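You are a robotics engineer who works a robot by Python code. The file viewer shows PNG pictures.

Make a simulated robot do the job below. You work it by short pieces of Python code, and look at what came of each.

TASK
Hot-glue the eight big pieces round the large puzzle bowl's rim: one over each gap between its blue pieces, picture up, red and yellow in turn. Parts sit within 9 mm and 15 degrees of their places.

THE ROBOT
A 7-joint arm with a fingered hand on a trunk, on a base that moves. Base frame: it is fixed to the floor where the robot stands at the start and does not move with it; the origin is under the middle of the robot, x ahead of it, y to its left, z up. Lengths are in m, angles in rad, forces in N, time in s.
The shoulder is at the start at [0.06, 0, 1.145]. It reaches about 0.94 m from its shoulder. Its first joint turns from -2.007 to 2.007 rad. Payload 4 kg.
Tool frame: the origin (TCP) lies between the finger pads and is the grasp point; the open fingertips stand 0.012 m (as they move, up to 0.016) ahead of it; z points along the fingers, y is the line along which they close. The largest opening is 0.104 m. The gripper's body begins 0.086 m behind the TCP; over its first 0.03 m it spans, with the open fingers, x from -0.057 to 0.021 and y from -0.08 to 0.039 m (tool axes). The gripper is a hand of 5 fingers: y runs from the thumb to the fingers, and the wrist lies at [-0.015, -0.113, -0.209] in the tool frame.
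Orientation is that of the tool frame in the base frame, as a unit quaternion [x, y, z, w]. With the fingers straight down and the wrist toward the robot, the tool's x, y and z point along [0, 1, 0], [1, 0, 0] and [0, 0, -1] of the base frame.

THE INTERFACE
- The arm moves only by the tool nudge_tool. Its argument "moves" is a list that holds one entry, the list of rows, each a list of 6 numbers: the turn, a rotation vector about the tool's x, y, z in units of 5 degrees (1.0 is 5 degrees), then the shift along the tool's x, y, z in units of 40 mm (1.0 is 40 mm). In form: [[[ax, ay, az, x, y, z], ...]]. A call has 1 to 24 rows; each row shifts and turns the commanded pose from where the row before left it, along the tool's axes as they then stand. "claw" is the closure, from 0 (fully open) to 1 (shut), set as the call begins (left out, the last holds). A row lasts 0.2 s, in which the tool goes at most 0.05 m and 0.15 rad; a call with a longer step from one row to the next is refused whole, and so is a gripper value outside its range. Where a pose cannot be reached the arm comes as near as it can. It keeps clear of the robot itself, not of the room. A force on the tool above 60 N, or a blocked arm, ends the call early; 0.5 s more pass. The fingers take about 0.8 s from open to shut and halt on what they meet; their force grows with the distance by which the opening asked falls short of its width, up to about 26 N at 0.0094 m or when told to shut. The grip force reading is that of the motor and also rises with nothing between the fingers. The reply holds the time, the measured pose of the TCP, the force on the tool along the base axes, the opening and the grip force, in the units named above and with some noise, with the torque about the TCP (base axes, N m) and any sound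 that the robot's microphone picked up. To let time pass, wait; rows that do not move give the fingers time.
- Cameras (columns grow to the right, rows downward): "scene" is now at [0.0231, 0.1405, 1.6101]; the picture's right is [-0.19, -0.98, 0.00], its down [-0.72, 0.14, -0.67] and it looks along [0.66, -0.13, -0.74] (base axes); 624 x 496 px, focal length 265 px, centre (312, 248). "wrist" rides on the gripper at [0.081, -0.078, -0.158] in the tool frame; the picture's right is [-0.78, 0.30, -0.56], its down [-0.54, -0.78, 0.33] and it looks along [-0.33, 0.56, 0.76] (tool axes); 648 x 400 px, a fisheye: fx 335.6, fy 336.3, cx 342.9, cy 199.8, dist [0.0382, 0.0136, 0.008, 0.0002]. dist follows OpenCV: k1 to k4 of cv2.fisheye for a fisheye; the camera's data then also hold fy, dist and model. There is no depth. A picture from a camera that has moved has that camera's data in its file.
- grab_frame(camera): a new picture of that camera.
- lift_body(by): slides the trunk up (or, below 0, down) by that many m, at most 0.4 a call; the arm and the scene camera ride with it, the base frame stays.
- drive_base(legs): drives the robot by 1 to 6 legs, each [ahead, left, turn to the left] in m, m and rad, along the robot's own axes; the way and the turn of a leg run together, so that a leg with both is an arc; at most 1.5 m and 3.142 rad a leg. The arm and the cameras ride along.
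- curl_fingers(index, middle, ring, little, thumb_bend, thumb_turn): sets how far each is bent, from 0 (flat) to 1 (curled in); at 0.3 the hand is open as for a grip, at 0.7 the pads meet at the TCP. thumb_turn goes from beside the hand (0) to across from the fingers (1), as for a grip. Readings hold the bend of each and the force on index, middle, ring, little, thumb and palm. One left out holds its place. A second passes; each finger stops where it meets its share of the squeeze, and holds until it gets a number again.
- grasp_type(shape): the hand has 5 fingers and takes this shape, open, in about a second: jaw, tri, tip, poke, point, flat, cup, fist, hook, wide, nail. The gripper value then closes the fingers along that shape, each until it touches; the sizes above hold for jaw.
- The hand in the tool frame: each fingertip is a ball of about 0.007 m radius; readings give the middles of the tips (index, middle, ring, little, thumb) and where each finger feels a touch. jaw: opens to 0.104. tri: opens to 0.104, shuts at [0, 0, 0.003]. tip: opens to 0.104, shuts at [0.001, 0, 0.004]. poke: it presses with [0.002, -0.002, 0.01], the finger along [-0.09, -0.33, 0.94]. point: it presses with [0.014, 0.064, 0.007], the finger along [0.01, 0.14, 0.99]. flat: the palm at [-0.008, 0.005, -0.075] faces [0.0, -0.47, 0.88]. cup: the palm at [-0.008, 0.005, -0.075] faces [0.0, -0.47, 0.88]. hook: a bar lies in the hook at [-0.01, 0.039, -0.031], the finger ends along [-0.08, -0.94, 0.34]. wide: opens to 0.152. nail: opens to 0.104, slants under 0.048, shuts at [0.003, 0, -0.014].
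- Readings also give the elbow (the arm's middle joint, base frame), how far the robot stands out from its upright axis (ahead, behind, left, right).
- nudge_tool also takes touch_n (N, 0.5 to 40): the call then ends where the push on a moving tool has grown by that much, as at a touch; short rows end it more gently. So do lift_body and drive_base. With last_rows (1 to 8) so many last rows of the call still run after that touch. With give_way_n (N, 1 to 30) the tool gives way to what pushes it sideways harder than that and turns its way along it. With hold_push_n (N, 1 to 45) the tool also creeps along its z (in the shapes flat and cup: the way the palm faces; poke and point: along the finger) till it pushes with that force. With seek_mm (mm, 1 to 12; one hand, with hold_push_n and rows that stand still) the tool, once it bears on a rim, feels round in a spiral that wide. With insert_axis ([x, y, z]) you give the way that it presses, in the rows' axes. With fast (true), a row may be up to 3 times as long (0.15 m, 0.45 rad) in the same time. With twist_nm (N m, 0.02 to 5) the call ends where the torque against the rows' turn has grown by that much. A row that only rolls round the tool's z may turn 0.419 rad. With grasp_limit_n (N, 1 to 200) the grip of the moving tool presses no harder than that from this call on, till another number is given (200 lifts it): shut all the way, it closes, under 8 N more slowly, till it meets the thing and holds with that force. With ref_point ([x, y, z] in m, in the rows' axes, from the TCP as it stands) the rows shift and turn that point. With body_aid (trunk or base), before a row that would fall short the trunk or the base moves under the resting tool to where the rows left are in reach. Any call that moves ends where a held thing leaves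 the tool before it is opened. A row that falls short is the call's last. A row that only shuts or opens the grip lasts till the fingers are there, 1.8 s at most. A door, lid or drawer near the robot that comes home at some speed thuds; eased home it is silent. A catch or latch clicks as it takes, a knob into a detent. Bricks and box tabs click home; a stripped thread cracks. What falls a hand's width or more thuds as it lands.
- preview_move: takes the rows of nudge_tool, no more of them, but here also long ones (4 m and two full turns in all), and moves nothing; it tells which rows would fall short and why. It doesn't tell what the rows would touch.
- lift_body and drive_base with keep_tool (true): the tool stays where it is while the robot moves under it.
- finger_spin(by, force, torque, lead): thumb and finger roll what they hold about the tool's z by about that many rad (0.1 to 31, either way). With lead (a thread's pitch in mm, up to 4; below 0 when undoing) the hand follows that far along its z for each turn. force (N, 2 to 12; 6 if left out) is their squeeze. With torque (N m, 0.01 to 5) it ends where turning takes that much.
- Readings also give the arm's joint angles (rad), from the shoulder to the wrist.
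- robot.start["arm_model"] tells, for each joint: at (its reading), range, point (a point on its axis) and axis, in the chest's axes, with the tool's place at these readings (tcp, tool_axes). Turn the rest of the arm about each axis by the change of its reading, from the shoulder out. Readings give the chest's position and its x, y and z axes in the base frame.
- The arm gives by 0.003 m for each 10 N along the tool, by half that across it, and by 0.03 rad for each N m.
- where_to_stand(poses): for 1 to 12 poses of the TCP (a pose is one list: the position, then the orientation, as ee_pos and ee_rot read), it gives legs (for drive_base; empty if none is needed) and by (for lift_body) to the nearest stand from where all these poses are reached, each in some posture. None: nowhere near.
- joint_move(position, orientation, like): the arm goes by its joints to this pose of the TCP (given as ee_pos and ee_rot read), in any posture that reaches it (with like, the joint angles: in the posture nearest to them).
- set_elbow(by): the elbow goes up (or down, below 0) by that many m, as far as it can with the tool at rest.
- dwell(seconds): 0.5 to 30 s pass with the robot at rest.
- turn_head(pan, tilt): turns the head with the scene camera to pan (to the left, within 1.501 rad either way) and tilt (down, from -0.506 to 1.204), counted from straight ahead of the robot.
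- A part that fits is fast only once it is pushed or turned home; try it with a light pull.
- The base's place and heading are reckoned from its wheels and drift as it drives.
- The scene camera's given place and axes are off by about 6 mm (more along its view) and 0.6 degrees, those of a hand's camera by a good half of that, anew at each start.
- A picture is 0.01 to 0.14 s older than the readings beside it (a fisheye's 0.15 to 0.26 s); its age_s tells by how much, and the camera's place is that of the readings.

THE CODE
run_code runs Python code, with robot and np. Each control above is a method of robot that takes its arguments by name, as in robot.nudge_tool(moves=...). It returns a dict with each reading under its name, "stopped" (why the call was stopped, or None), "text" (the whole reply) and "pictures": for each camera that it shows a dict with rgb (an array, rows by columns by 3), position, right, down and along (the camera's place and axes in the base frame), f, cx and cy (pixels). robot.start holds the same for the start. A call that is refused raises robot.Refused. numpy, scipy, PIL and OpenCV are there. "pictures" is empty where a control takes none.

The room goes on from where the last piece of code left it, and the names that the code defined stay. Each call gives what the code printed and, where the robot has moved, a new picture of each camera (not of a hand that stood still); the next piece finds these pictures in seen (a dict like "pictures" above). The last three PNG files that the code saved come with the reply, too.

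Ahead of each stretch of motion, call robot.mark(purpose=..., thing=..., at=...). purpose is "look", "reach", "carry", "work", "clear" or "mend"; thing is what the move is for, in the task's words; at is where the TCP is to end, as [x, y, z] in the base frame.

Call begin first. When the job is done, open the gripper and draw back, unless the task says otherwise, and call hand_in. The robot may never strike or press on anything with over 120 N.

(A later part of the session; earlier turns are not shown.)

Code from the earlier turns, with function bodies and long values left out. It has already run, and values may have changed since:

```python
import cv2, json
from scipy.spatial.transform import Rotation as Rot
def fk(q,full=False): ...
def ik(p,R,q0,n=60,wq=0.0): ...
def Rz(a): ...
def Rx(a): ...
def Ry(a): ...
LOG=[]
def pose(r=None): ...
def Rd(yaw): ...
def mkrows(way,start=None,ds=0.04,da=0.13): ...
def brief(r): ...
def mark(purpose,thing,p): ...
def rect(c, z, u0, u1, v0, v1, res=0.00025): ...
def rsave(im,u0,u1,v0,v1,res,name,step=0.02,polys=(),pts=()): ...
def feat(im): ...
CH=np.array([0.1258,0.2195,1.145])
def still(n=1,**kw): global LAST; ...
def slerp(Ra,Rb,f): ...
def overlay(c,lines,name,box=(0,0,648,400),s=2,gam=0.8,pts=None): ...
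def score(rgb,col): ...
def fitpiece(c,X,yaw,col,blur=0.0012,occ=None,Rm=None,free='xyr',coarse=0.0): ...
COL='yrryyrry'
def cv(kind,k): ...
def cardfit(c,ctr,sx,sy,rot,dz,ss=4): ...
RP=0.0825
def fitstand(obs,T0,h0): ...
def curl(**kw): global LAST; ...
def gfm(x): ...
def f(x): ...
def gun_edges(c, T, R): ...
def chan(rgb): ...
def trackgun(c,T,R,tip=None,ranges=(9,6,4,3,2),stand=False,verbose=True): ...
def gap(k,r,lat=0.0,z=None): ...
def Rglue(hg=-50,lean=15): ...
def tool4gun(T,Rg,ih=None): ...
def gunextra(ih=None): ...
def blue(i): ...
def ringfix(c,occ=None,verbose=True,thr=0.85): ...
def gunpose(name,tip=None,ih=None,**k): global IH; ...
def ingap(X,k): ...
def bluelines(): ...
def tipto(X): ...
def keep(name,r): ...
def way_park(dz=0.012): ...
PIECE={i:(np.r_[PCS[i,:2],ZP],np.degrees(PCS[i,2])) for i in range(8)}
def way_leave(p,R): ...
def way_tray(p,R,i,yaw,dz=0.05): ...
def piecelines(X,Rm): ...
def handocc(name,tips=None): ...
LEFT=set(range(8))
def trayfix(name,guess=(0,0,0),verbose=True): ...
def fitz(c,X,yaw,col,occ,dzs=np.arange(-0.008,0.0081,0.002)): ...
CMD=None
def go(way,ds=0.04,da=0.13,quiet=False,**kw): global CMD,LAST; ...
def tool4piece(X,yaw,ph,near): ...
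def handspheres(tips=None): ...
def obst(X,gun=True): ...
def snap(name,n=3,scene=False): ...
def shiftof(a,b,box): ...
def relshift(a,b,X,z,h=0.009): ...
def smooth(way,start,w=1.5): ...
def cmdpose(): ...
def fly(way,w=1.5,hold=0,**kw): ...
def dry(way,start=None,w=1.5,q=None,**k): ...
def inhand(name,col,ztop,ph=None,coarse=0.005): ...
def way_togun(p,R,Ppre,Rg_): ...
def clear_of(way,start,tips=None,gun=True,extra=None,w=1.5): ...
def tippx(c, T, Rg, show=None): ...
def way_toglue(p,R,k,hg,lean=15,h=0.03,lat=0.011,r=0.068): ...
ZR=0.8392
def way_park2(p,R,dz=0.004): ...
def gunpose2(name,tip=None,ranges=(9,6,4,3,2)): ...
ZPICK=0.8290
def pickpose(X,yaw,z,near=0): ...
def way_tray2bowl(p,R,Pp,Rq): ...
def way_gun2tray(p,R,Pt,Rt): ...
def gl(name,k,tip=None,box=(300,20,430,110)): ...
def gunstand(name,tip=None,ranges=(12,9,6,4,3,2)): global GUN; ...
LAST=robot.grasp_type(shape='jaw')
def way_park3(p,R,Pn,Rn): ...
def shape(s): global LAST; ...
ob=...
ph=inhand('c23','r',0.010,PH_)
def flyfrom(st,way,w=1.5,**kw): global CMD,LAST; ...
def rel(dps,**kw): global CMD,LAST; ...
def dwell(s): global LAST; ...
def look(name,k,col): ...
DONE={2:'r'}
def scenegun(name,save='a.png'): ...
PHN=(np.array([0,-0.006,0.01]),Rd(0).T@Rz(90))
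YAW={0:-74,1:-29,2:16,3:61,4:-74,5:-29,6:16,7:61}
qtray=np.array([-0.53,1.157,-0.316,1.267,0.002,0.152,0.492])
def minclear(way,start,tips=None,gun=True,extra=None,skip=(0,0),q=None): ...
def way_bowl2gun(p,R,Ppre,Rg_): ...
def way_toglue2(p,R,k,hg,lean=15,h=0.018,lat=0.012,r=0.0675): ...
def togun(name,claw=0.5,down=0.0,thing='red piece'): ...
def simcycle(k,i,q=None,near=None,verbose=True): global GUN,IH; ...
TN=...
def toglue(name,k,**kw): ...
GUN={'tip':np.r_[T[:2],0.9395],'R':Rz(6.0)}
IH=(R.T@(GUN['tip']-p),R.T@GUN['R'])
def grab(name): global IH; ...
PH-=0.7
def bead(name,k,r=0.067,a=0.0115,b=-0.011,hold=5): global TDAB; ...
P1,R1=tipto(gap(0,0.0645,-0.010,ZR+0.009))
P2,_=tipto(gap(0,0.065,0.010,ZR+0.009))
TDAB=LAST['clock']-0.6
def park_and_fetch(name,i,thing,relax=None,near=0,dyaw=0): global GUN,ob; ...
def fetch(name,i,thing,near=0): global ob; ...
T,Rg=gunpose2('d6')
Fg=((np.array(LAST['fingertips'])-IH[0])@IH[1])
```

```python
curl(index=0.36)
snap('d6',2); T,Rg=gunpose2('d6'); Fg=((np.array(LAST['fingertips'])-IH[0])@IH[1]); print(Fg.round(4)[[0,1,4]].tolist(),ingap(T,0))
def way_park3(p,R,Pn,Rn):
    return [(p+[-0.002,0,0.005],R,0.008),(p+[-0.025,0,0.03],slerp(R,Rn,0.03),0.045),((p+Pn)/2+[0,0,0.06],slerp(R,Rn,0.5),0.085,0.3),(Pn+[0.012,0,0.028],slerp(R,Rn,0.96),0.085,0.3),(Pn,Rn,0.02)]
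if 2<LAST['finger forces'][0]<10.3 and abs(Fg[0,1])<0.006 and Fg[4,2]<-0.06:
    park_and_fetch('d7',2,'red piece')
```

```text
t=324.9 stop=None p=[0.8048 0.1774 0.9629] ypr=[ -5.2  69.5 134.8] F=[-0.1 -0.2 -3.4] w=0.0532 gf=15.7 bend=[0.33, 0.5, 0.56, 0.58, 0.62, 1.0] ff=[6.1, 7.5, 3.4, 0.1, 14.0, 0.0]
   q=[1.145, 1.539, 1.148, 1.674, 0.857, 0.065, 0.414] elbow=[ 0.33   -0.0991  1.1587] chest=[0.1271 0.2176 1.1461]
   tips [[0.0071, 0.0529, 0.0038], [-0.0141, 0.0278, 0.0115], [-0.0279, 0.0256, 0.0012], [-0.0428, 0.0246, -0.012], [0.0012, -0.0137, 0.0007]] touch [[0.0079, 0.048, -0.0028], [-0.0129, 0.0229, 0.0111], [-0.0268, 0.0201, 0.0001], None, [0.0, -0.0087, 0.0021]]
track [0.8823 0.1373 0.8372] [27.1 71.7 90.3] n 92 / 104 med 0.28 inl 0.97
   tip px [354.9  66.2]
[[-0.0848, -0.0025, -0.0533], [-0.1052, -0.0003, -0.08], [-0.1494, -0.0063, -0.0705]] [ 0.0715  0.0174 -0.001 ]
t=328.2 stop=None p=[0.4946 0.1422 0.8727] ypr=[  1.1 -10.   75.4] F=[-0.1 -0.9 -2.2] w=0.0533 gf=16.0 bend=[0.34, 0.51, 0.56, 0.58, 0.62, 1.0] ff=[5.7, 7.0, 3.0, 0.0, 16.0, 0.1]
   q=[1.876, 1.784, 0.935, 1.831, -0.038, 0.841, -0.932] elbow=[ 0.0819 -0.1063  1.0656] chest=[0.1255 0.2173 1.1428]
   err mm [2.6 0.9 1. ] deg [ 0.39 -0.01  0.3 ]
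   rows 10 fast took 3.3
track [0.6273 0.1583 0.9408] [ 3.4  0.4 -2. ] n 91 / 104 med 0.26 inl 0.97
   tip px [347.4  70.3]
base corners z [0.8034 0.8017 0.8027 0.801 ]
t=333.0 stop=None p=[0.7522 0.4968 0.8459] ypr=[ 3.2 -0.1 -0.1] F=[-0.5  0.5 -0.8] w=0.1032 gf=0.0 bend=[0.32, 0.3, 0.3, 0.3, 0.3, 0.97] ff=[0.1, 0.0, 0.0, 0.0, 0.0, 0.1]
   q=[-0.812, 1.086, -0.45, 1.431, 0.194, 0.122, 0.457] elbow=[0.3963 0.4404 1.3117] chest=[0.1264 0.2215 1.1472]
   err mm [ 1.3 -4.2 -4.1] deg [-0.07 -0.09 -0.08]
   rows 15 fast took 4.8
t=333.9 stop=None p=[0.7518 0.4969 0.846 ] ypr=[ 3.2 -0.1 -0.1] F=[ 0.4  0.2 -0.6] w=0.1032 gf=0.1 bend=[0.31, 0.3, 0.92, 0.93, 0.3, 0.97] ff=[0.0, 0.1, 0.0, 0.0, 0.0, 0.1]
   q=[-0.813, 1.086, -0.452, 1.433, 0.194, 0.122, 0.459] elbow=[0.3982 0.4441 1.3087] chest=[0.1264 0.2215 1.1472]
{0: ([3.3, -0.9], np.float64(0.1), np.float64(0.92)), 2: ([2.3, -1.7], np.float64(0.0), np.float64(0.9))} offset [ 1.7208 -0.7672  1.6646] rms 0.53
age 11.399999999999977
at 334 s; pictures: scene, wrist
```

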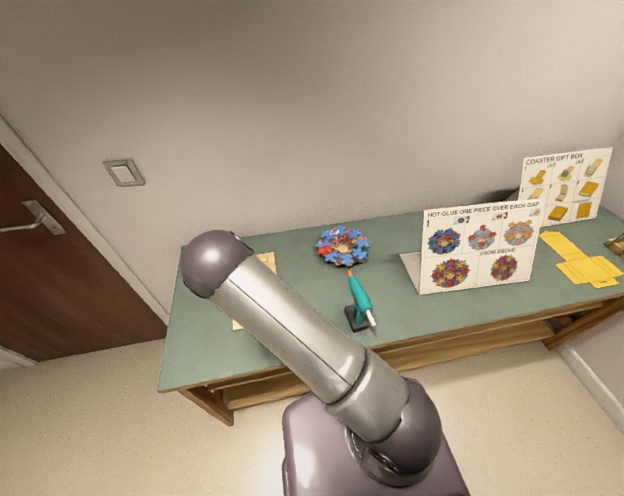

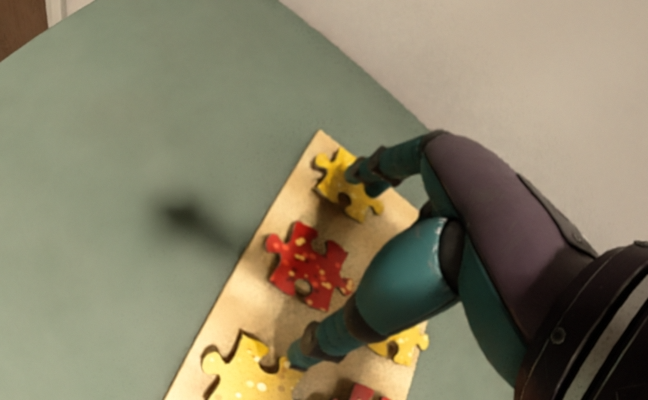

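```python
def meanpose(n=2):
    P_=[pose(r) for r in LOG[-n:]]; return np.mean([x[0] for x in P_],0),Rot.from_matrix([x[1] for x in P_]).mean().as_matrix()
def pick(name,i,thing,near=0):
    global ph,STP,CMD
    X=ob[i][0]+[-0.001,0.001,0]
    Pt,Rt=pickpose(X,ob[i][1],ZPICK,near)
    mark('reach',thing,Pt)
    p,R=meanpose(2); CMD=None
    rows=mkrows([(p+(Pt-p)*[0.6,0.6,0.15],slerp(R,Rt,0.6)),(p+(Pt-p)*[1,1,0.6],Rt),(Pt,Rt)],start=(p,R))
    global LAST
    LAST=robot.nudge_tool(moves=[rows],claw=0.52,grasp_limit_n=200); LOG.append(LAST); brief(LAST)
    pf,Rf=pose(); print('   err',((pf-Pt)*1000).round(1)); STP=(pf*0.6+Pt*0.4,slerp(Rf,Rt,0.4))
    if max(LAST['finger forces'])>0.6 or LAST['stopped']: print('TOUCHED'); return False
    still(1,claw=1,grasp_limit_n=7); print(LAST['fingertips'],LAST.get('touch'))
    snap(name,2); ph=inhand(name,COL[i],0.010,PHN)
    t=LAST.get('touch') or [None]*5; f=LAST['finger forces']
    return all(t[j] is not None and t[j][2]>0.009 for j in(0,1,4)) and 0.024<LAST['grip_width']<0.036 and f[4]>2.5
def way_tray2bowl(p,R,Pp,Rq,back=0.0):
    b=np.array([-back,0,0])
    return [(p+[0,-0.002,0.025],R,0.024),(np.r_[p[:2]*0.75+Pp[:2]*0.25,0.885]+b*0.5,slerp(R,Rq,0.25),0.08,0.3),(np.r_[p[:2]*0.12+Pp[:2]*0.88,0.888]+b,slerp(R,Rq,0.92),0.08,0.3),(Pp+[0,0,0.016]+b*0.15,Rq,0.03),(Pp,Rq,0.009)]
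def place(name,k,i,thing,back=0.0,z=0.851,near=None):
    Pp,Rq=tool4piece(gap(k,RP),PH+45*k,ph,YAW[k] if near is None else near); Pp[2]=z
    w=way_tray2bowl(*STP,Pp,Rq,back); minclear(w,STP,skip=(2,0))
    mark('carry',thing,Pp)
    flyfrom(STP,w); LEFT.discard(i)
    print(LAST['fingertips'],LAST.get('touch'))
    r=look(name,k,COL[i]); print('age',LAST['clock']-TDAB); return r
ok=pick('d8',2,'red piece'); print(ok)
if ok: r=place('d9',0,2,'red piece',back=0.025)
```

```text
t=335.2 stop=None p=[0.7518 0.5029 0.8318] ypr=[ 3.2 -0.1 -0.1] F=[ 0.8 -0.9  0.2] w=0.0407 gf=0.1 bend=[0.56, 0.56, 0.96, 0.97, 0.57, 1.0] ff=[0.0, 0.0, 0.0, 0.1, 0.1, 0.0]
   q=[-0.822, 1.126, -0.454, 1.41, 0.204, 0.112, 0.473] elbow=[0.4006 0.4479 1.298 ] chest=[0.1264 0.2215 1.1472]
   err [-0.4  2.6  2.8]
t=336.6 stop=None p=[0.7515 0.503  0.8317] ypr=[ 3.2 -0.1 -0.1] F=[0.2 0.3 0.3] w=0.0233 gf=0.0 bend=[0.59, 0.67, 0.95, 0.96, 0.59, 1.0] ff=[0.1, 0.0, 0.1, 0.0, 0.0, 0.0]
   q=[-0.822, 1.126, -0.456, 1.412, 0.204, 0.11, 0.473] elbow=[0.4006 0.4479 1.298 ] chest=[0.1264 0.2215 1.1472]
[[0.0076, 0.0213, 0.0038], [-0.0094, 0.0105, 0.004], [-0.0245, -0.0062, -0.055], [-0.0357, -0.0077, -0.0617], [-0.0004, -0.0234, 0.0032]] None
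in hand [-0.0011 -0.0016  0.01  ] 3.0 0.86 0.54
False
at 337 s; pictures: scene, wrist
```

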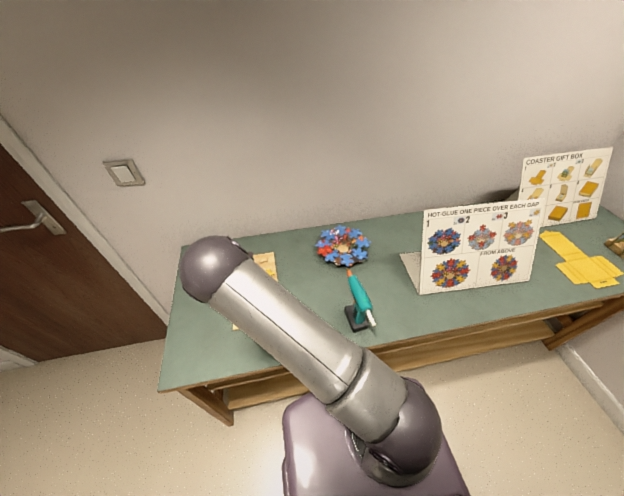

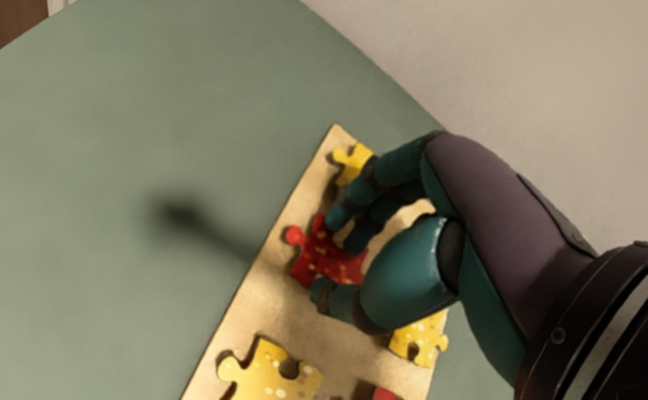

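```python
def regrip(name,i,dz=None):
    global ph,STP,LAST
    p,R=pose(); d=R@np.r_[ph[0][0]-0.0005,ph[0][1]+0.0033,0]; d[2]=ZPICK-p[2] if dz is None else dz
    rel([d*[0.3,0.3,0.0],d*[0.7,0.7,1.0]],claw=0.52,grasp_limit_n=200)
    pf,Rf=pose(); STP=(pf*0.6+(p+d)*0.4,Rf)
    still(1,claw=1,grasp_limit_n=7); print(LAST['fingertips'],LAST.get('touch'))
    snap(name,2); ph=inhand(name,COL[i],0.010,PHN)
    t=LAST.get('touch') or [None]*5; f=LAST['finger forces']
    return all(t[j] is not None and t[j][2]>0.009 for j in(0,1,4)) and 0.024<LAST['grip_width']<0.036 and f[4]>2.5
mark('mend','red piece',np.r_[pose()[0][:2],ZPICK])
ok=regrip('d8b',2,dz=-0.0035); print(ok)
if ok: r=place('d9',0,2,'red piece',back=0.025)
```

```text
t=338.2 stop=None p=[0.7517 0.5017 0.828 ] ypr=[ 3.2 -0.1 -0.2] F=[-0.4  0.5  0.2] w=0.0484 gf=0.1 bend=[0.5, 0.51, 0.95, 0.96, 0.53, 1.0] ff=[0.0, 0.0, 0.1, 0.1, 0.1, 0.1]
   q=[-0.817, 1.133, -0.45, 1.407, 0.204, 0.106, 0.471] elbow=[0.4043 0.4516 1.2972] chest=[0.1265 0.2215 1.1472]
t=339.6 stop=None p=[0.7518 0.5024 0.8291] ypr=[ 3.2 -0.1 -0.1] F=[0.5 0.1 3.5] w=0.0321 gf=7.3 bend=[0.59, 0.58, 0.99, 0.99, 0.58, 1.0] ff=[2.9, 2.2, 0.1, 0.0, 5.0, 0.1]
   q=[-0.815, 1.131, -0.45, 1.407, 0.204, 0.106, 0.471] elbow=[0.403  0.4497 1.297 ] chest=[0.1261 0.2214 1.1472]
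[[0.0094, 0.0217, 0.0042], [-0.0088, 0.0232, 0.0031], [-0.0234, -0.0067, -0.0604], [-0.036, -0.0073, -0.0657], [0.0008, -0.0227, 0.0026]] [[0.0097, 0.0222, 0.0107], [-0.0105, 0.0218, 0.0112], None, None, [-0.0012, -0.023, 0.0106]]
in hand [-0.0013 -0.0028  0.01  ] 4.5 0.89 0.6
True
   rows 11 {'table': (39, 10), 'tray': (37, 2), 'wall': (23, 9), 'bowl': (-6, 10)} ik 0.0002 dq [0.7 0.5 0.6 0.9 0.3 0.9 0.8] q [-0.26  1.53 -0.98  0.61  0.41  0.98  1.25]
t=341.7 stop=stopped in row 8: the held thing left the tool; the commanded pose is now the measured one p=[0.8558 0.1894 0.8855] ypr=[-59.7  -0.2  -0.3] F=[-1.5  0.6  0.4] w=0.0191 gf=0.2 bend=[0.62, 0.62, 0.95, 0.96, 0.62, 1.0] ff=[0.0, 0.1, 0.1, 0.0, 0.1, 0.1]
   q=[-0.513, 1.326, -0.918, 1.049, 0.38, 0.749, 1.073] elbow=[0.48   0.3857 1.232 ] chest=[0.1261 0.2218 1.1473]
   err mm [-43.8  68.1  34.5] rows 11 took 2.1
[[0.0077, 0.0173, 0.0039], [-0.0088, 0.0174, 0.0038], [-0.0246, -0.0071, -0.0548], [-0.0358, -0.0078, -0.0615], [0.0002, -0.0176, 0.0024]] None
ring offsets []
piece in gap [ 0.1076 -0.0101] 37.9 [0.29 0.72]
age 19.19999999999999
at 342 s; pictures: scene, wrist, a.png
```

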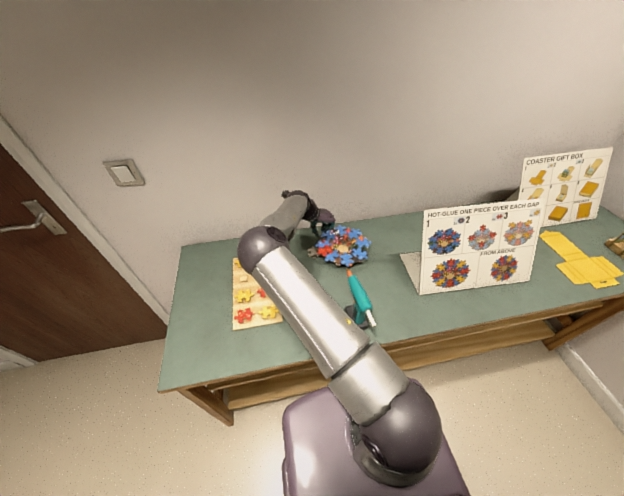

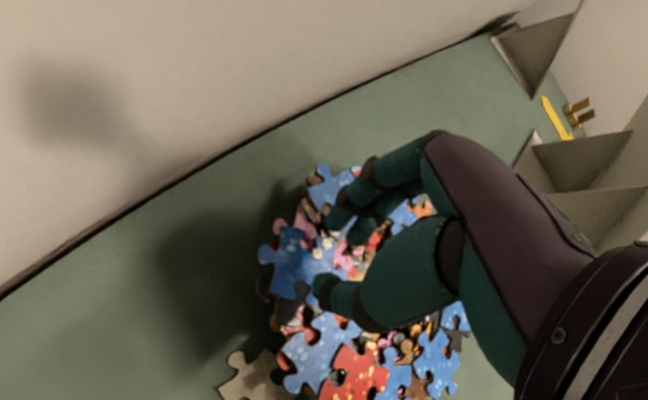

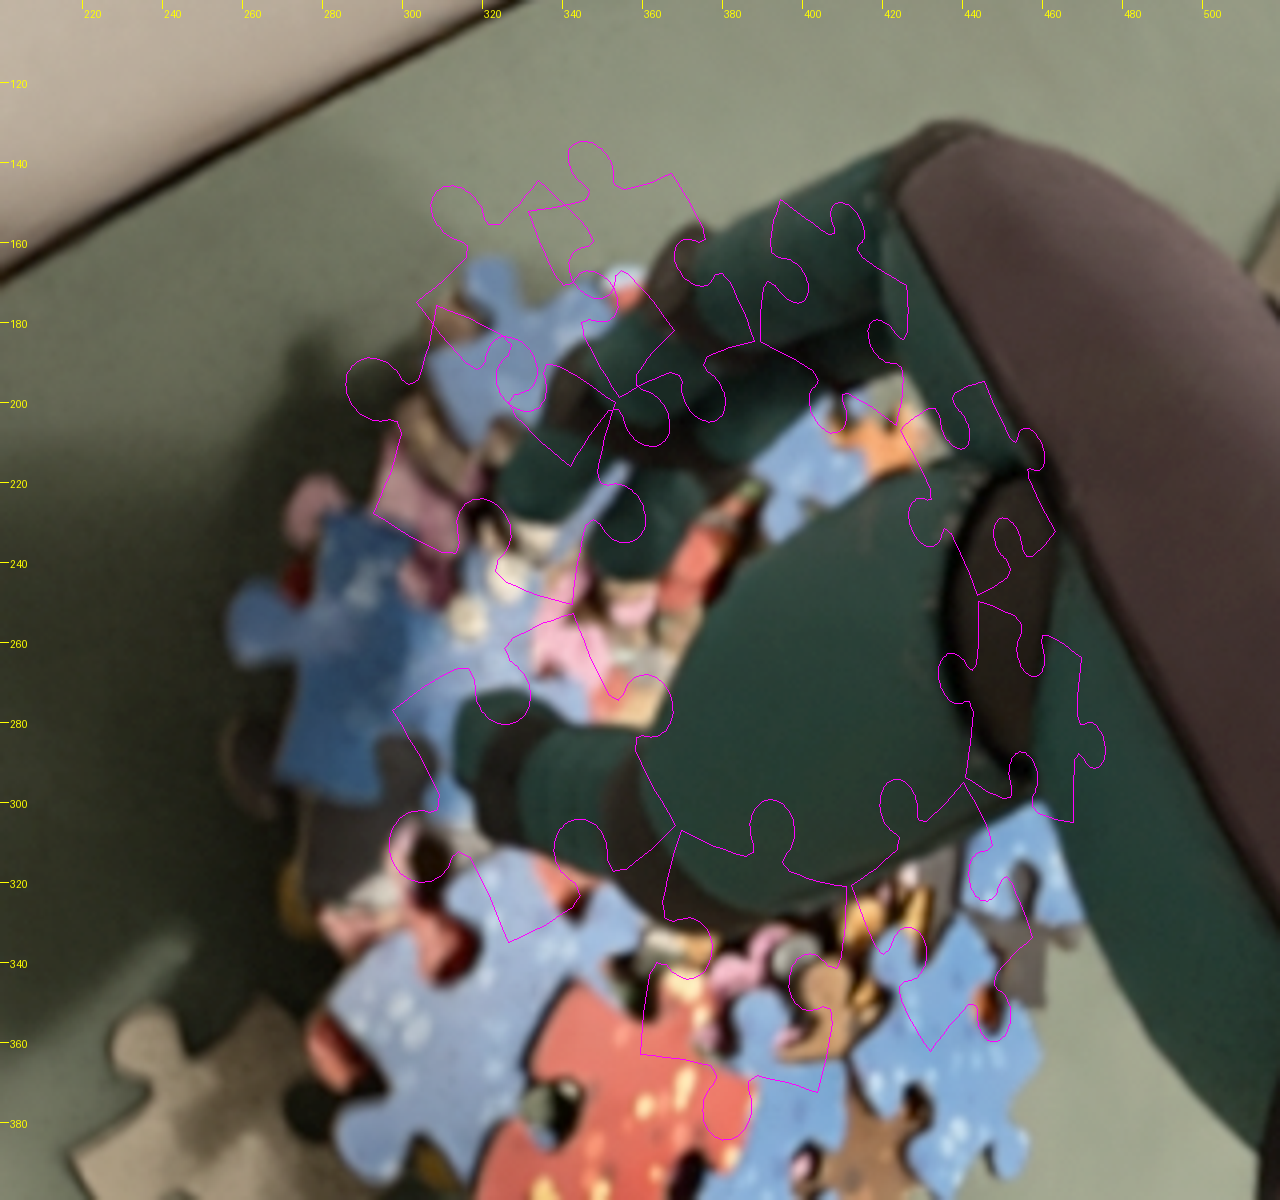

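```python
mark('mend','red piece',pose()[0])
dwell(0.5); CMD=None
print([l for l in LOG[-2]['text'].split('\n')][-3:])
snap('e0',4,scene=True)
c=cv('W','e0'); cs=cv('S','e0')
im=rect(c,0.803,0.72,0.95,0.10,0.34,0.00025); rsave(im,0.72,0.95,0.10,0.34,0.00025,'a.png')
im=rect(cs,0.803,0.55,0.97,-0.05,0.56,0.0005); rsave(im,0.55,0.97,-0.05,0.56,0.0005,'b.png',step=0.05)
ringfix(c,handocc('e0'),thr=0.8)
```

```text
t=342.2 stop=None p=[0.855  0.1927 0.884 ] ypr=[-59.1   0.1  -0.6] F=[1.5 0.3 0.8] w=0.0011 gf=0.0 bend=[0.68, 0.69, 0.95, 0.96, 0.69, 1.0] ff=[0.0, 0.0, 0.0, 0.1, 0.0, 0.1]
   q=[-0.52, 1.323, -0.916, 1.059, 0.379, 0.744, 1.065] elbow=[0.4764 0.3857 1.2342] chest=[0.126  0.2201 1.1461]
['chest axes: [[0.9641, -0.2654, -0.0013], [0.2654, 0.9641, -0.0022], [0.0018, 0.0018, 1.0]]', 'head pan, tilt: [-0.194, 0.829]', 'stopped in row 8: the held thing left the tool; the commanded pose is now the measured one']
ring offsets [[0.0, 1.2, 2.4, -0.8, 0.8]]
at 342 s; pictures: scene, wrist, a.png, b.png
```

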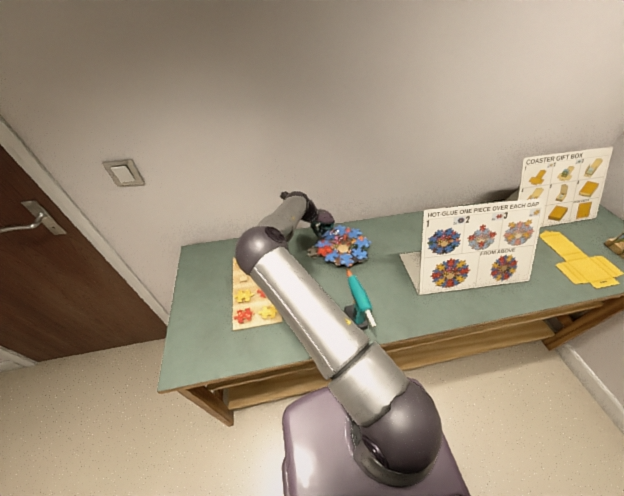

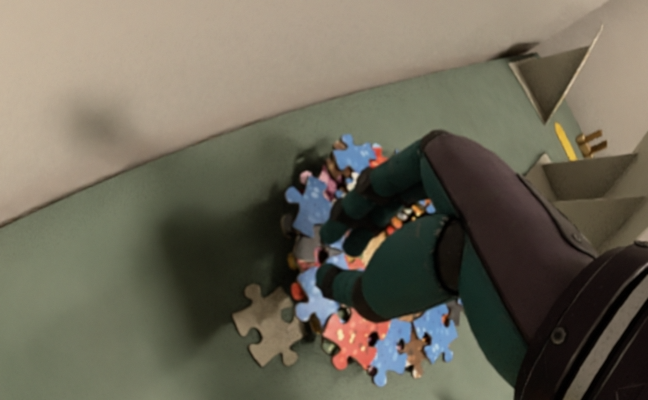

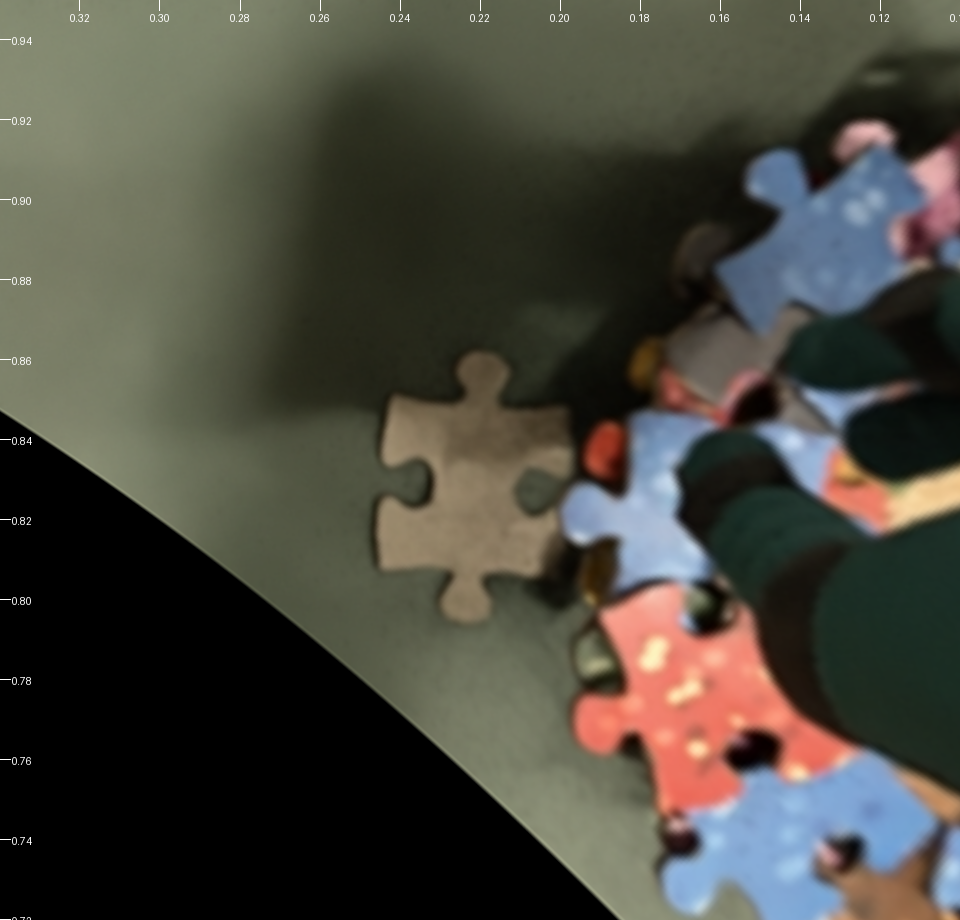

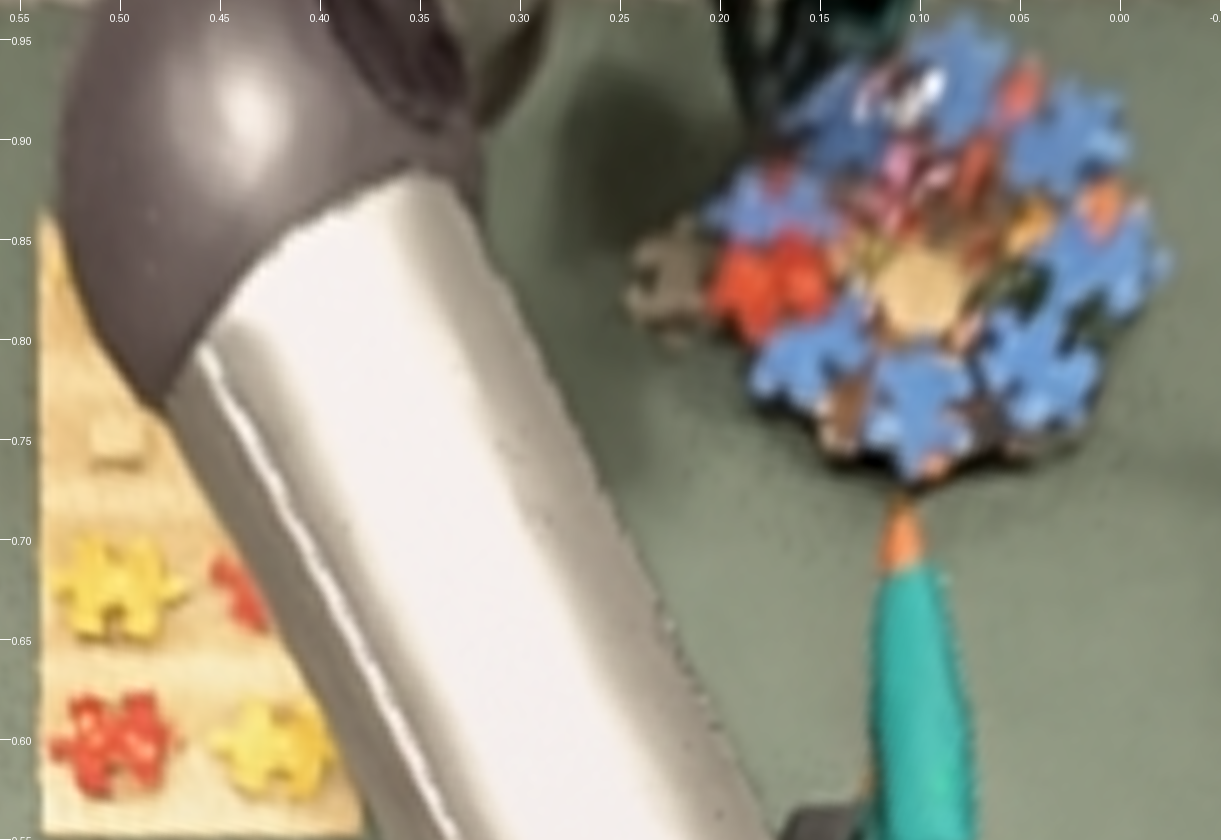

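```python
_score=score
def score(rgb,col):
    if col=='g':
        f=rgb.astype(np.float32)+3; return cv2.GaussianBlur((f[...,0]-f[...,1])/(f[...,0]+f[...,1]),(0,0),0.6).astype(np.float32)
    return _score(rgb,col)
r=fitpiece(cv('W','e0'),np.array([0.8285,0.221,0.803]),-3.6,'g',occ=handocc('e0'),blur=0.0007); print(r); FP=(r[0],r[1])
def bowlclear(p,R,tips=None):
    S=handspheres(tips); X=p+S[:,:3]@R.T
    pts=np.vstack([L for L in bluelines()]+[piecelines(gap(k,RP,0,0.8412),Rz(PH+45*k)) for k in DONE]); d=np.linalg.norm(X[:,None]-pts[None],axis=2).min(1)-S[:,3]; return round(float(d.min()),4),int(d.argmin())
Rdr=Rx(-30)@Rd(0); ib=np.array(LAST['fingertips'][0]); print(LAST['fingertips'])
hole=FP[0]+Rz(FP[1])@[0,0.0165,0]
Pdr=np.r_[hole[:2],0.8075]-Rdr@ib; print(Pdr,bowlclear(Pdr,Rdr))
Ph=Pdr+[0,0.014,0.028]
w=[(pose()[0]+[-0.01,0.03,0.01],slerp(pose()[1],Rdr,0.4),0.03,0.14),(Ph+[0,0.012,0.02],Rdr,0.03,0.14),(Ph,Rdr,0.015)]
q=minclear(w,pose()); print([bowlclear(*x)[0] for x in smooth(w,pose())])
# tilt pinch and release candidates
Pped=np.array([0.817,0.4195,0.820])
Rtp=Rx(-52)@Rd(0); q1,e=ik(Pped-CH,Rtp,qtray); print('tilt pinch',q1.round(2),round(e,4),'cam',(Pped+Rtp@[0.087,-0.085,-0.171]).round(3))
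for yw,Pr in [(0,(0.70,0.66)),(-45,(0.72,0.30)),(-70,(0.72,0.29)),(-90,(0.72,0.29))]:
    Rr=Rz(yw)@Rx(58)@Rd(0); Pr=np.r_[Pr,0.838]
    print(yw,end=' '); q2=minclear([(Pped+[0,0,0.05],Rtp,0.03),(Pr+[0,0,0.06],Rr,0.04,0.14),(Pr,Rr,0.02)],(Pped,Rtp),TN,skip=(3,0),q=q1); print('     wrist',(Pr+Rr@[-0.015,-0.113,-0.209]).round(3),'elbow',(fk(q2,True)[2][3]+CH).round(2))
```

```text
(array([0.8286, 0.2222, 0.803 ]), np.float64(-3.9412753522125623), np.float64(0.8810524096450519), np.float64(1.0))
[[0.0094, 0.008, 0.0047], [-0.0087, 0.0077, 0.0045], [-0.0246, -0.0071, -0.0548], [-0.0358, -0.0078, -0.0615], [0.0003, -0.0104, 0.0027]]
[0.8218 0.2328 0.8163] (0.0115, 6)
   rows 11 {'table': (27, 10), 'bowl': (19, 10)} ik 0.0001 dq [0.2 0.1 0.1 0.2 0.2 0.4 0.5] q [-0.68  1.28 -0.77  1.34  0.03  0.22  0.36]
[0.0348, 0.0382, 0.0424, 0.0444, 0.0409, 0.0369, 0.0347, 0.035, 0.0315, 0.0214, 0.0173]
tilt pinch [-0.9   1.66 -0.94  0.71 -0.13  0.95  0.66] 0.0 cam [0.732 0.608 0.857]
0    rows 20 {'table': (21, 19), 'tray': (25, 19)} ik 0.0001 dq [0.8 0.5 1.1 0.4 0.6 0.6 0.2] q [-0.11  1.41  0.65  1.46 -0.31 -0.56  0.63]
     wrist [0.587 0.475 0.936] elbow [0.53 0.26 1.2 ]
-45    rows 21 {'table': (21, 20), 'tray': (40, 3), 'bowl': (53, 20), 'gun': (28, 19)} ik 0.0002 dq [0.5 0.3 0.4 0.7 0.2 0.7 0.5] q [-0.38  1.2  -0.29  1.97  0.09 -1.1   1.51]
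     wrist [0.509 0.249 0.936] elbow [0.49 0.34 1.27]
-70    rows 22 {'table': (21, 21), 'tray': (40, 3), 'gun': (69, 17)} ik 0.0002 dq [0.2 0.3 0.2 0.6 0.3 0.5 0.5] q [-1.05  1.44 -0.74  1.92  0.76 -0.56  1.89]
     wrist [0.507 0.333 0.936] elbow [0.36 0.52 1.19]
-90    rows 23 {'table': (21, 22), 'tray': (41, 3)} ik 0.0002 dq [0.2 0.3 0.1 0.5 0.3 0.3 0.6] q [-1.41  1.85 -1.17  1.75  0.82  0.27  2.43]
     wrist [0.535 0.403 0.936] elbow [0.24 0.55 1.05]
at 342 s; pictures: none, as the robot has not moved
```

```python
mark('mend','red piece',Pdr)
fly(w)
snap('e1',3)
c=cv('W','e1')
r=fitpiece(c,FP[0],FP[1],'g',occ=handocc('e1'),blur=0.0007,coarse=0.004); print(r)
overlay(c,bluelines()+[piecelines(FP[0],Rz(FP[1]))],'a.png',box=(200,100,520,400),s=4)
```

```text
t=344.9 stop=None p=[0.822  0.2471 0.8451] ypr=[  0.1  -0.2 -29.7] F=[-0.5 -0.5  0.5] w=0.0001 gf=7.3 bend=[0.7, 0.71, 1.0, 1.0, 0.7, 1.0] ff=[0.0, 0.0, 0.1, 0.0, 0.0, 0.1]
   q=[-0.681, 1.274, -0.761, 1.349, 0.017, 0.209, 0.368] elbow=[0.4448 0.4243 1.2465] chest=[0.1259 0.2204 1.1461]
   err mm [0.3 0.3 0.8] deg [ 0.26 -0.16  0.08]
   rows 11  took 2.7
(array([0.8258, 0.2254, 0.803 ]), np.float64(-3.613136673281878), np.float64(0.8902743264253504), np.float64(0.7899565427329792))
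at 345 s; pictures: scene, wrist, a.png
```

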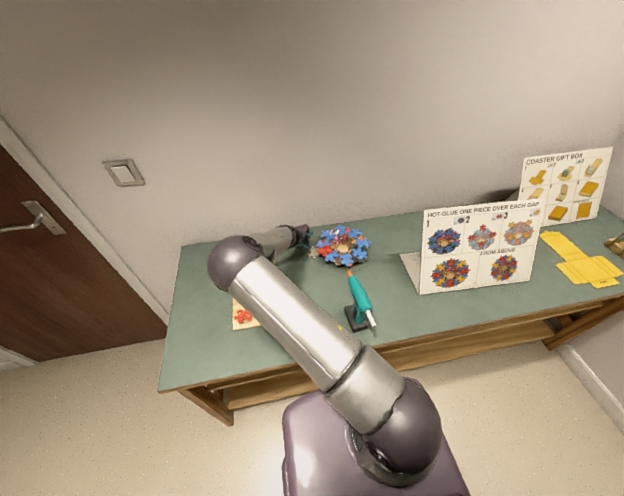

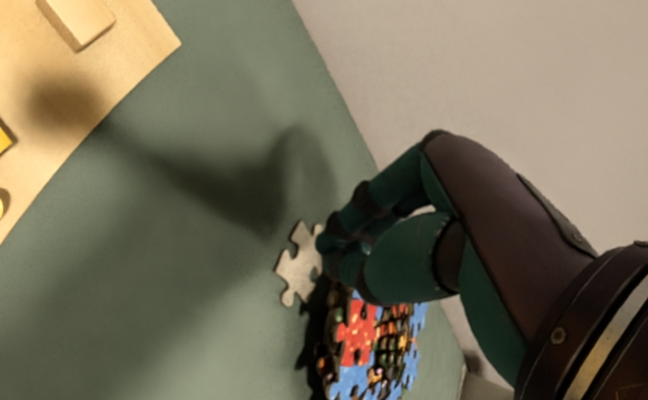

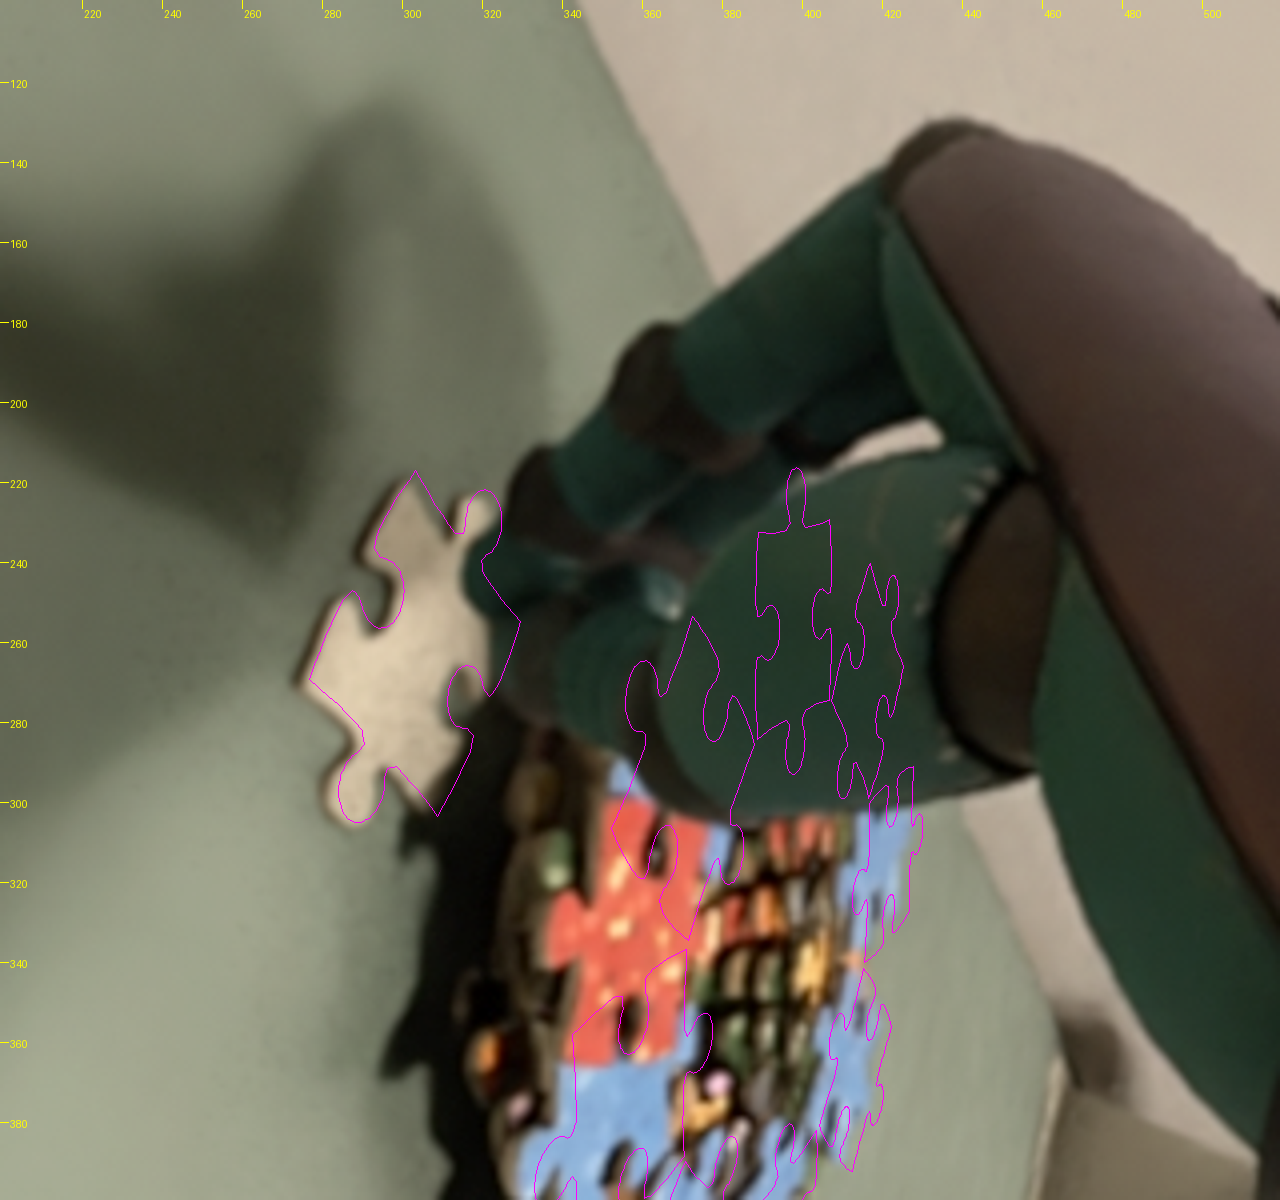

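```python
ib=np.array(LAST['fingertips'][0])
Pdr=np.r_[0.828,0.2392,0.8075]-Rdr@ib; print(Pdr,bowlclear(Pdr,Rdr))
go([(Pdr+[0,0,0.010],Rdr,0.008),(Pdr+[0,0,-0.003],Rdr,0.003)],touch_n=2)
print(LAST['fingertips'],LAST.get('touch')); p,R=pose(); print('index ball',p+R@LAST['fingertips'][0])
snap('e2',2); c=cv('W','e2'); overlay(c,[],'a.png',box=(240,160,440,340),s=5)
```

```text
[0.8234 0.2339 0.8157] (0.0122, 6)
t=347.6 stop=stopped in row 8: the force on the tool changed by as much as was asked; the commanded pose now lies on the row's line, as far along as the tool got p=[0.8244 0.2332 0.8174] ypr=[  0.1  -0.1 -29.8] F=[0.3 0.5 1.1] w=0.0001 gf=7.1 bend=[0.7, 0.71, 1.0, 1.0, 0.7, 1.0] ff=[0.0, 0.1, 0.1, 0.1, 0.1, 0.1]
   q=[-0.651, 1.337, -0.756, 1.326, 0.026, 0.166, 0.382] elbow=[0.4559 0.4217 1.2298] chest=[0.1258 0.2204 1.1461]
   err mm [ 1.  -0.7  4.7] deg [ 0.18 -0.09  0.07]
[[0.0083, 0.0032, 0.0039], [-0.0092, 0.0033, 0.0034], [-0.025, -0.0043, -0.0649], [-0.0374, -0.0046, -0.0706], [0.0, -0.0036, 0.003]] None
index ball [0.8276 0.2384 0.8099]
at 348 s; pictures: scene, wrist, a.png
```

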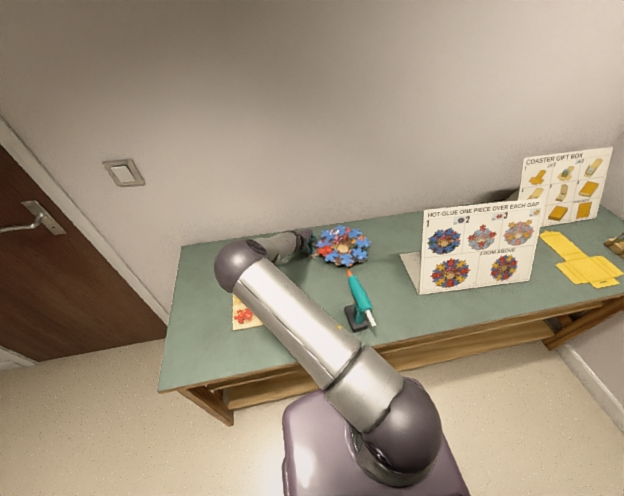

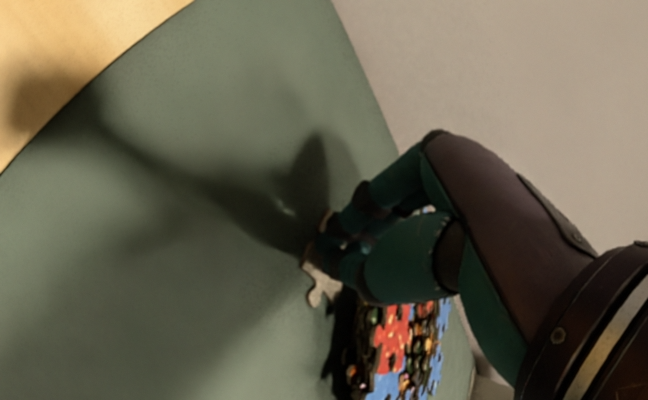

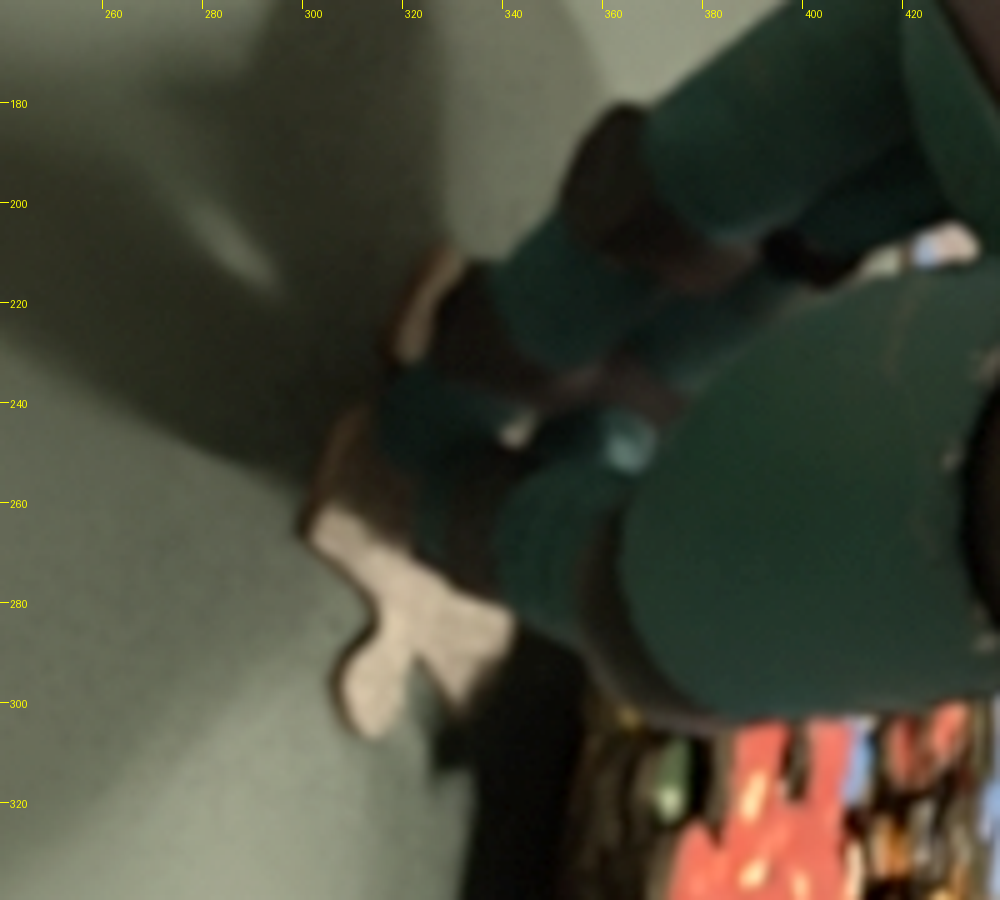

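```python
rel([[0,0,-0.0018],[0,0.004,0],[0,0.008,0],[0,0.008,0]])
print(LAST['fingertips'],LAST.get('touch')); p,R=pose(); print('index ball',p+R@LAST['fingertips'][0])
snap('e3',2); c=cv('W','e3'); overlay(c,[],'a.png',box=(240,160,440,340),s=5)
```

```text
t=348.8 stop=None p=[0.8231 0.2513 0.8162] ypr=[  0.   -0.2 -29.9] F=[-1.  -2.1  5.2] w=0.0001 gf=7.5 bend=[0.71, 0.71, 1.0, 1.0, 0.7, 1.0] ff=[0.1, 0.0, 0.0, 0.0, 0.1, 0.0]
   q=[-0.686, 1.353, -0.771, 1.309, 0.038, 0.199, 0.407] elbow=[0.4493 0.433  1.2213] chest=[0.1257 0.2199 1.1472]
[[0.0083, 0.0032, 0.0039], [-0.0092, 0.0033, 0.0034], [-0.025, -0.0043, -0.0649], [-0.0374, -0.0046, -0.0706], [0.0, -0.0036, 0.003]] None
index ball [0.8263 0.2565 0.8087]
at 349 s; pictures: scene, wrist, a.png
```

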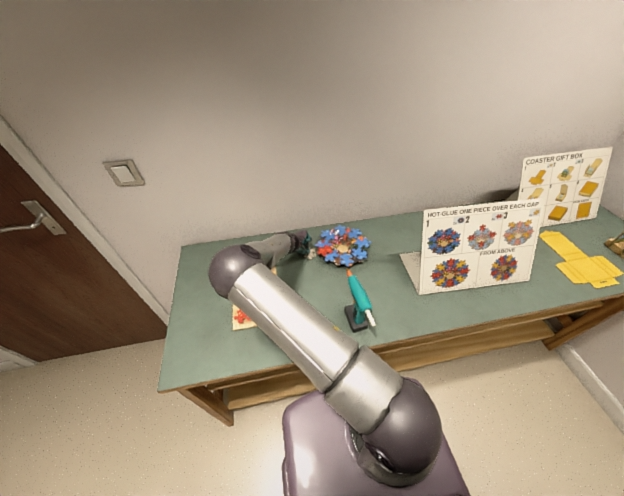

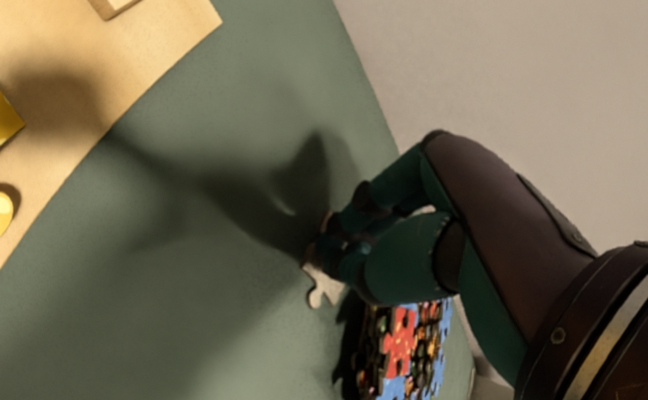

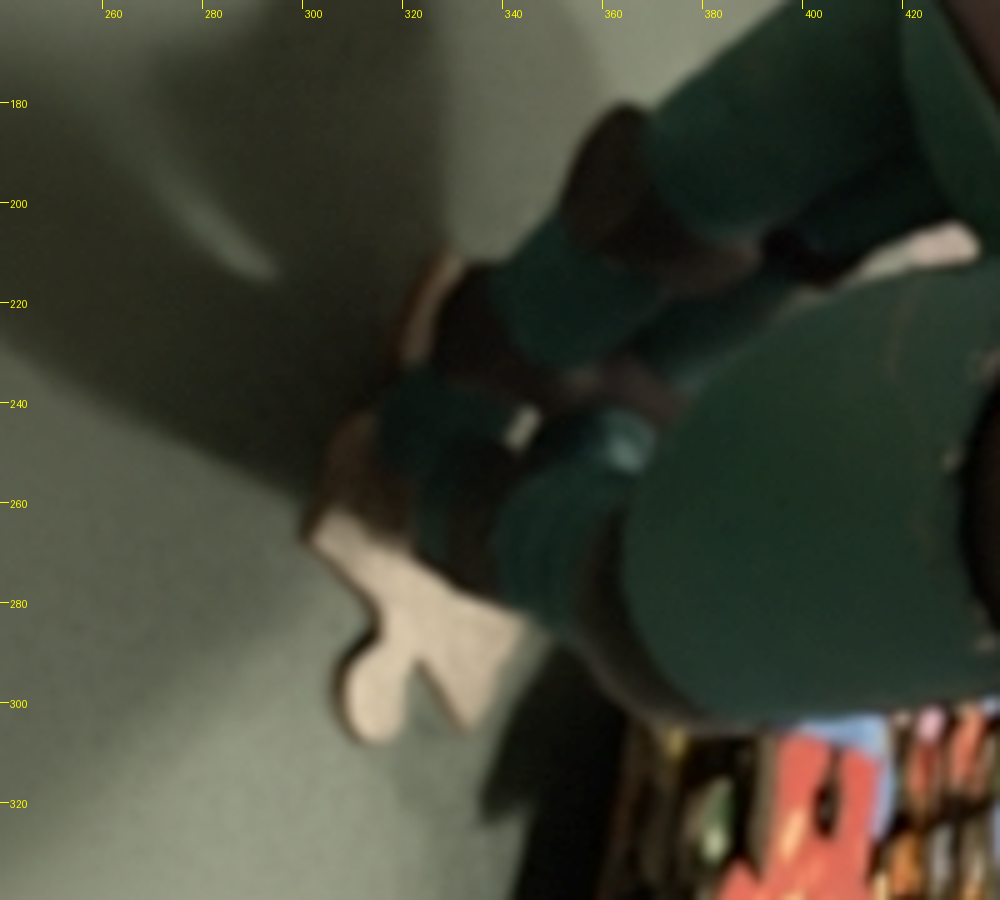

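```python
rel([[0,0.008,0.0006]]+[[0,0.012,0]]*4+[[0,0.004,0]])
p,R=pose(); Xf=np.array([p[0]+0.003,p[1]-0.010,0.803])
Pt,Rt=pickpose(Xf,-3.6,0.84,-90)
w=[(p+[0,0.003,0.018],R,0.009),(Pt+[0,0,0.006],slerp(R,Rt,0.6),0.03,0.14),(Pt,Rt,0.02,0.14)]
minclear(w,(p,R),skip=(2,0)); CMD=None
fly(w)
snap('e4',3); c=cv('W','e4')
r=fitpiece(c,Xf,-3.6,'g',occ=handocc('e4'),blur=0.0007,coarse=0.006); print(Xf,r)
overlay(c,[piecelines(r[0],Rz(r[1]))],'a.png',box=(200,100,520,400),s=4)
```

```text
t=350.5 stop=None p=[0.8225 0.3138 0.8149] ypr=[ -0.2  -0.2 -30. ] F=[ 0.  -1.2  2. ] w=0.0001 gf=7.0 bend=[0.71, 0.71, 1.0, 1.0, 0.7, 1.0] ff=[0.0, 0.0, 0.0, 0.0, 0.1, 0.1]
   q=[-0.785, 1.391, -0.808, 1.23, 0.063, 0.319, 0.482] elbow=[0.4282 0.4636 1.2091] chest=[0.1259 0.2203 1.1472]
   rows 16 {'table': (12, 2), 'tray': (41, 2), 'wall': (58, 15), 'bowl': (66, 15)} ik 0.0001 dq [0.2 0.1 0.2 0.3 0.2 0.5 0.6] q [-0.56  1.57 -1.04  0.59  0.46  1.4   1.82]
t=354.0 stop=None p=[0.8269 0.2989 0.8399] ypr=[-93.4  -0.1  -0.5] F=[ 0.2 -1.  -1.1] w=0.0001 gf=7.1 bend=[0.7, 0.71, 1.0, 1.0, 0.7, 1.0] ff=[0.0, 0.0, 0.0, 0.0, 0.0, 0.1]
   q=[-0.557, 1.555, -1.011, 0.6, 0.431, 1.395, 1.815] elbow=[0.4822 0.4018 1.1499] chest=[0.1263 0.2201 1.1467]
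   err mm [ 1.6 -1.9 -0.1] deg [-0.05  0.46  0.22]
   rows 16  took 3.5
[0.8255 0.3038 0.803 ] (array([0.826 , 0.2991, 0.803 ]), np.float64(-6.99465149378648), np.float64(0.9077740460740064), np.float64(0.8462900370191534))
at 354 s; pictures: scene, wrist, a.png
```

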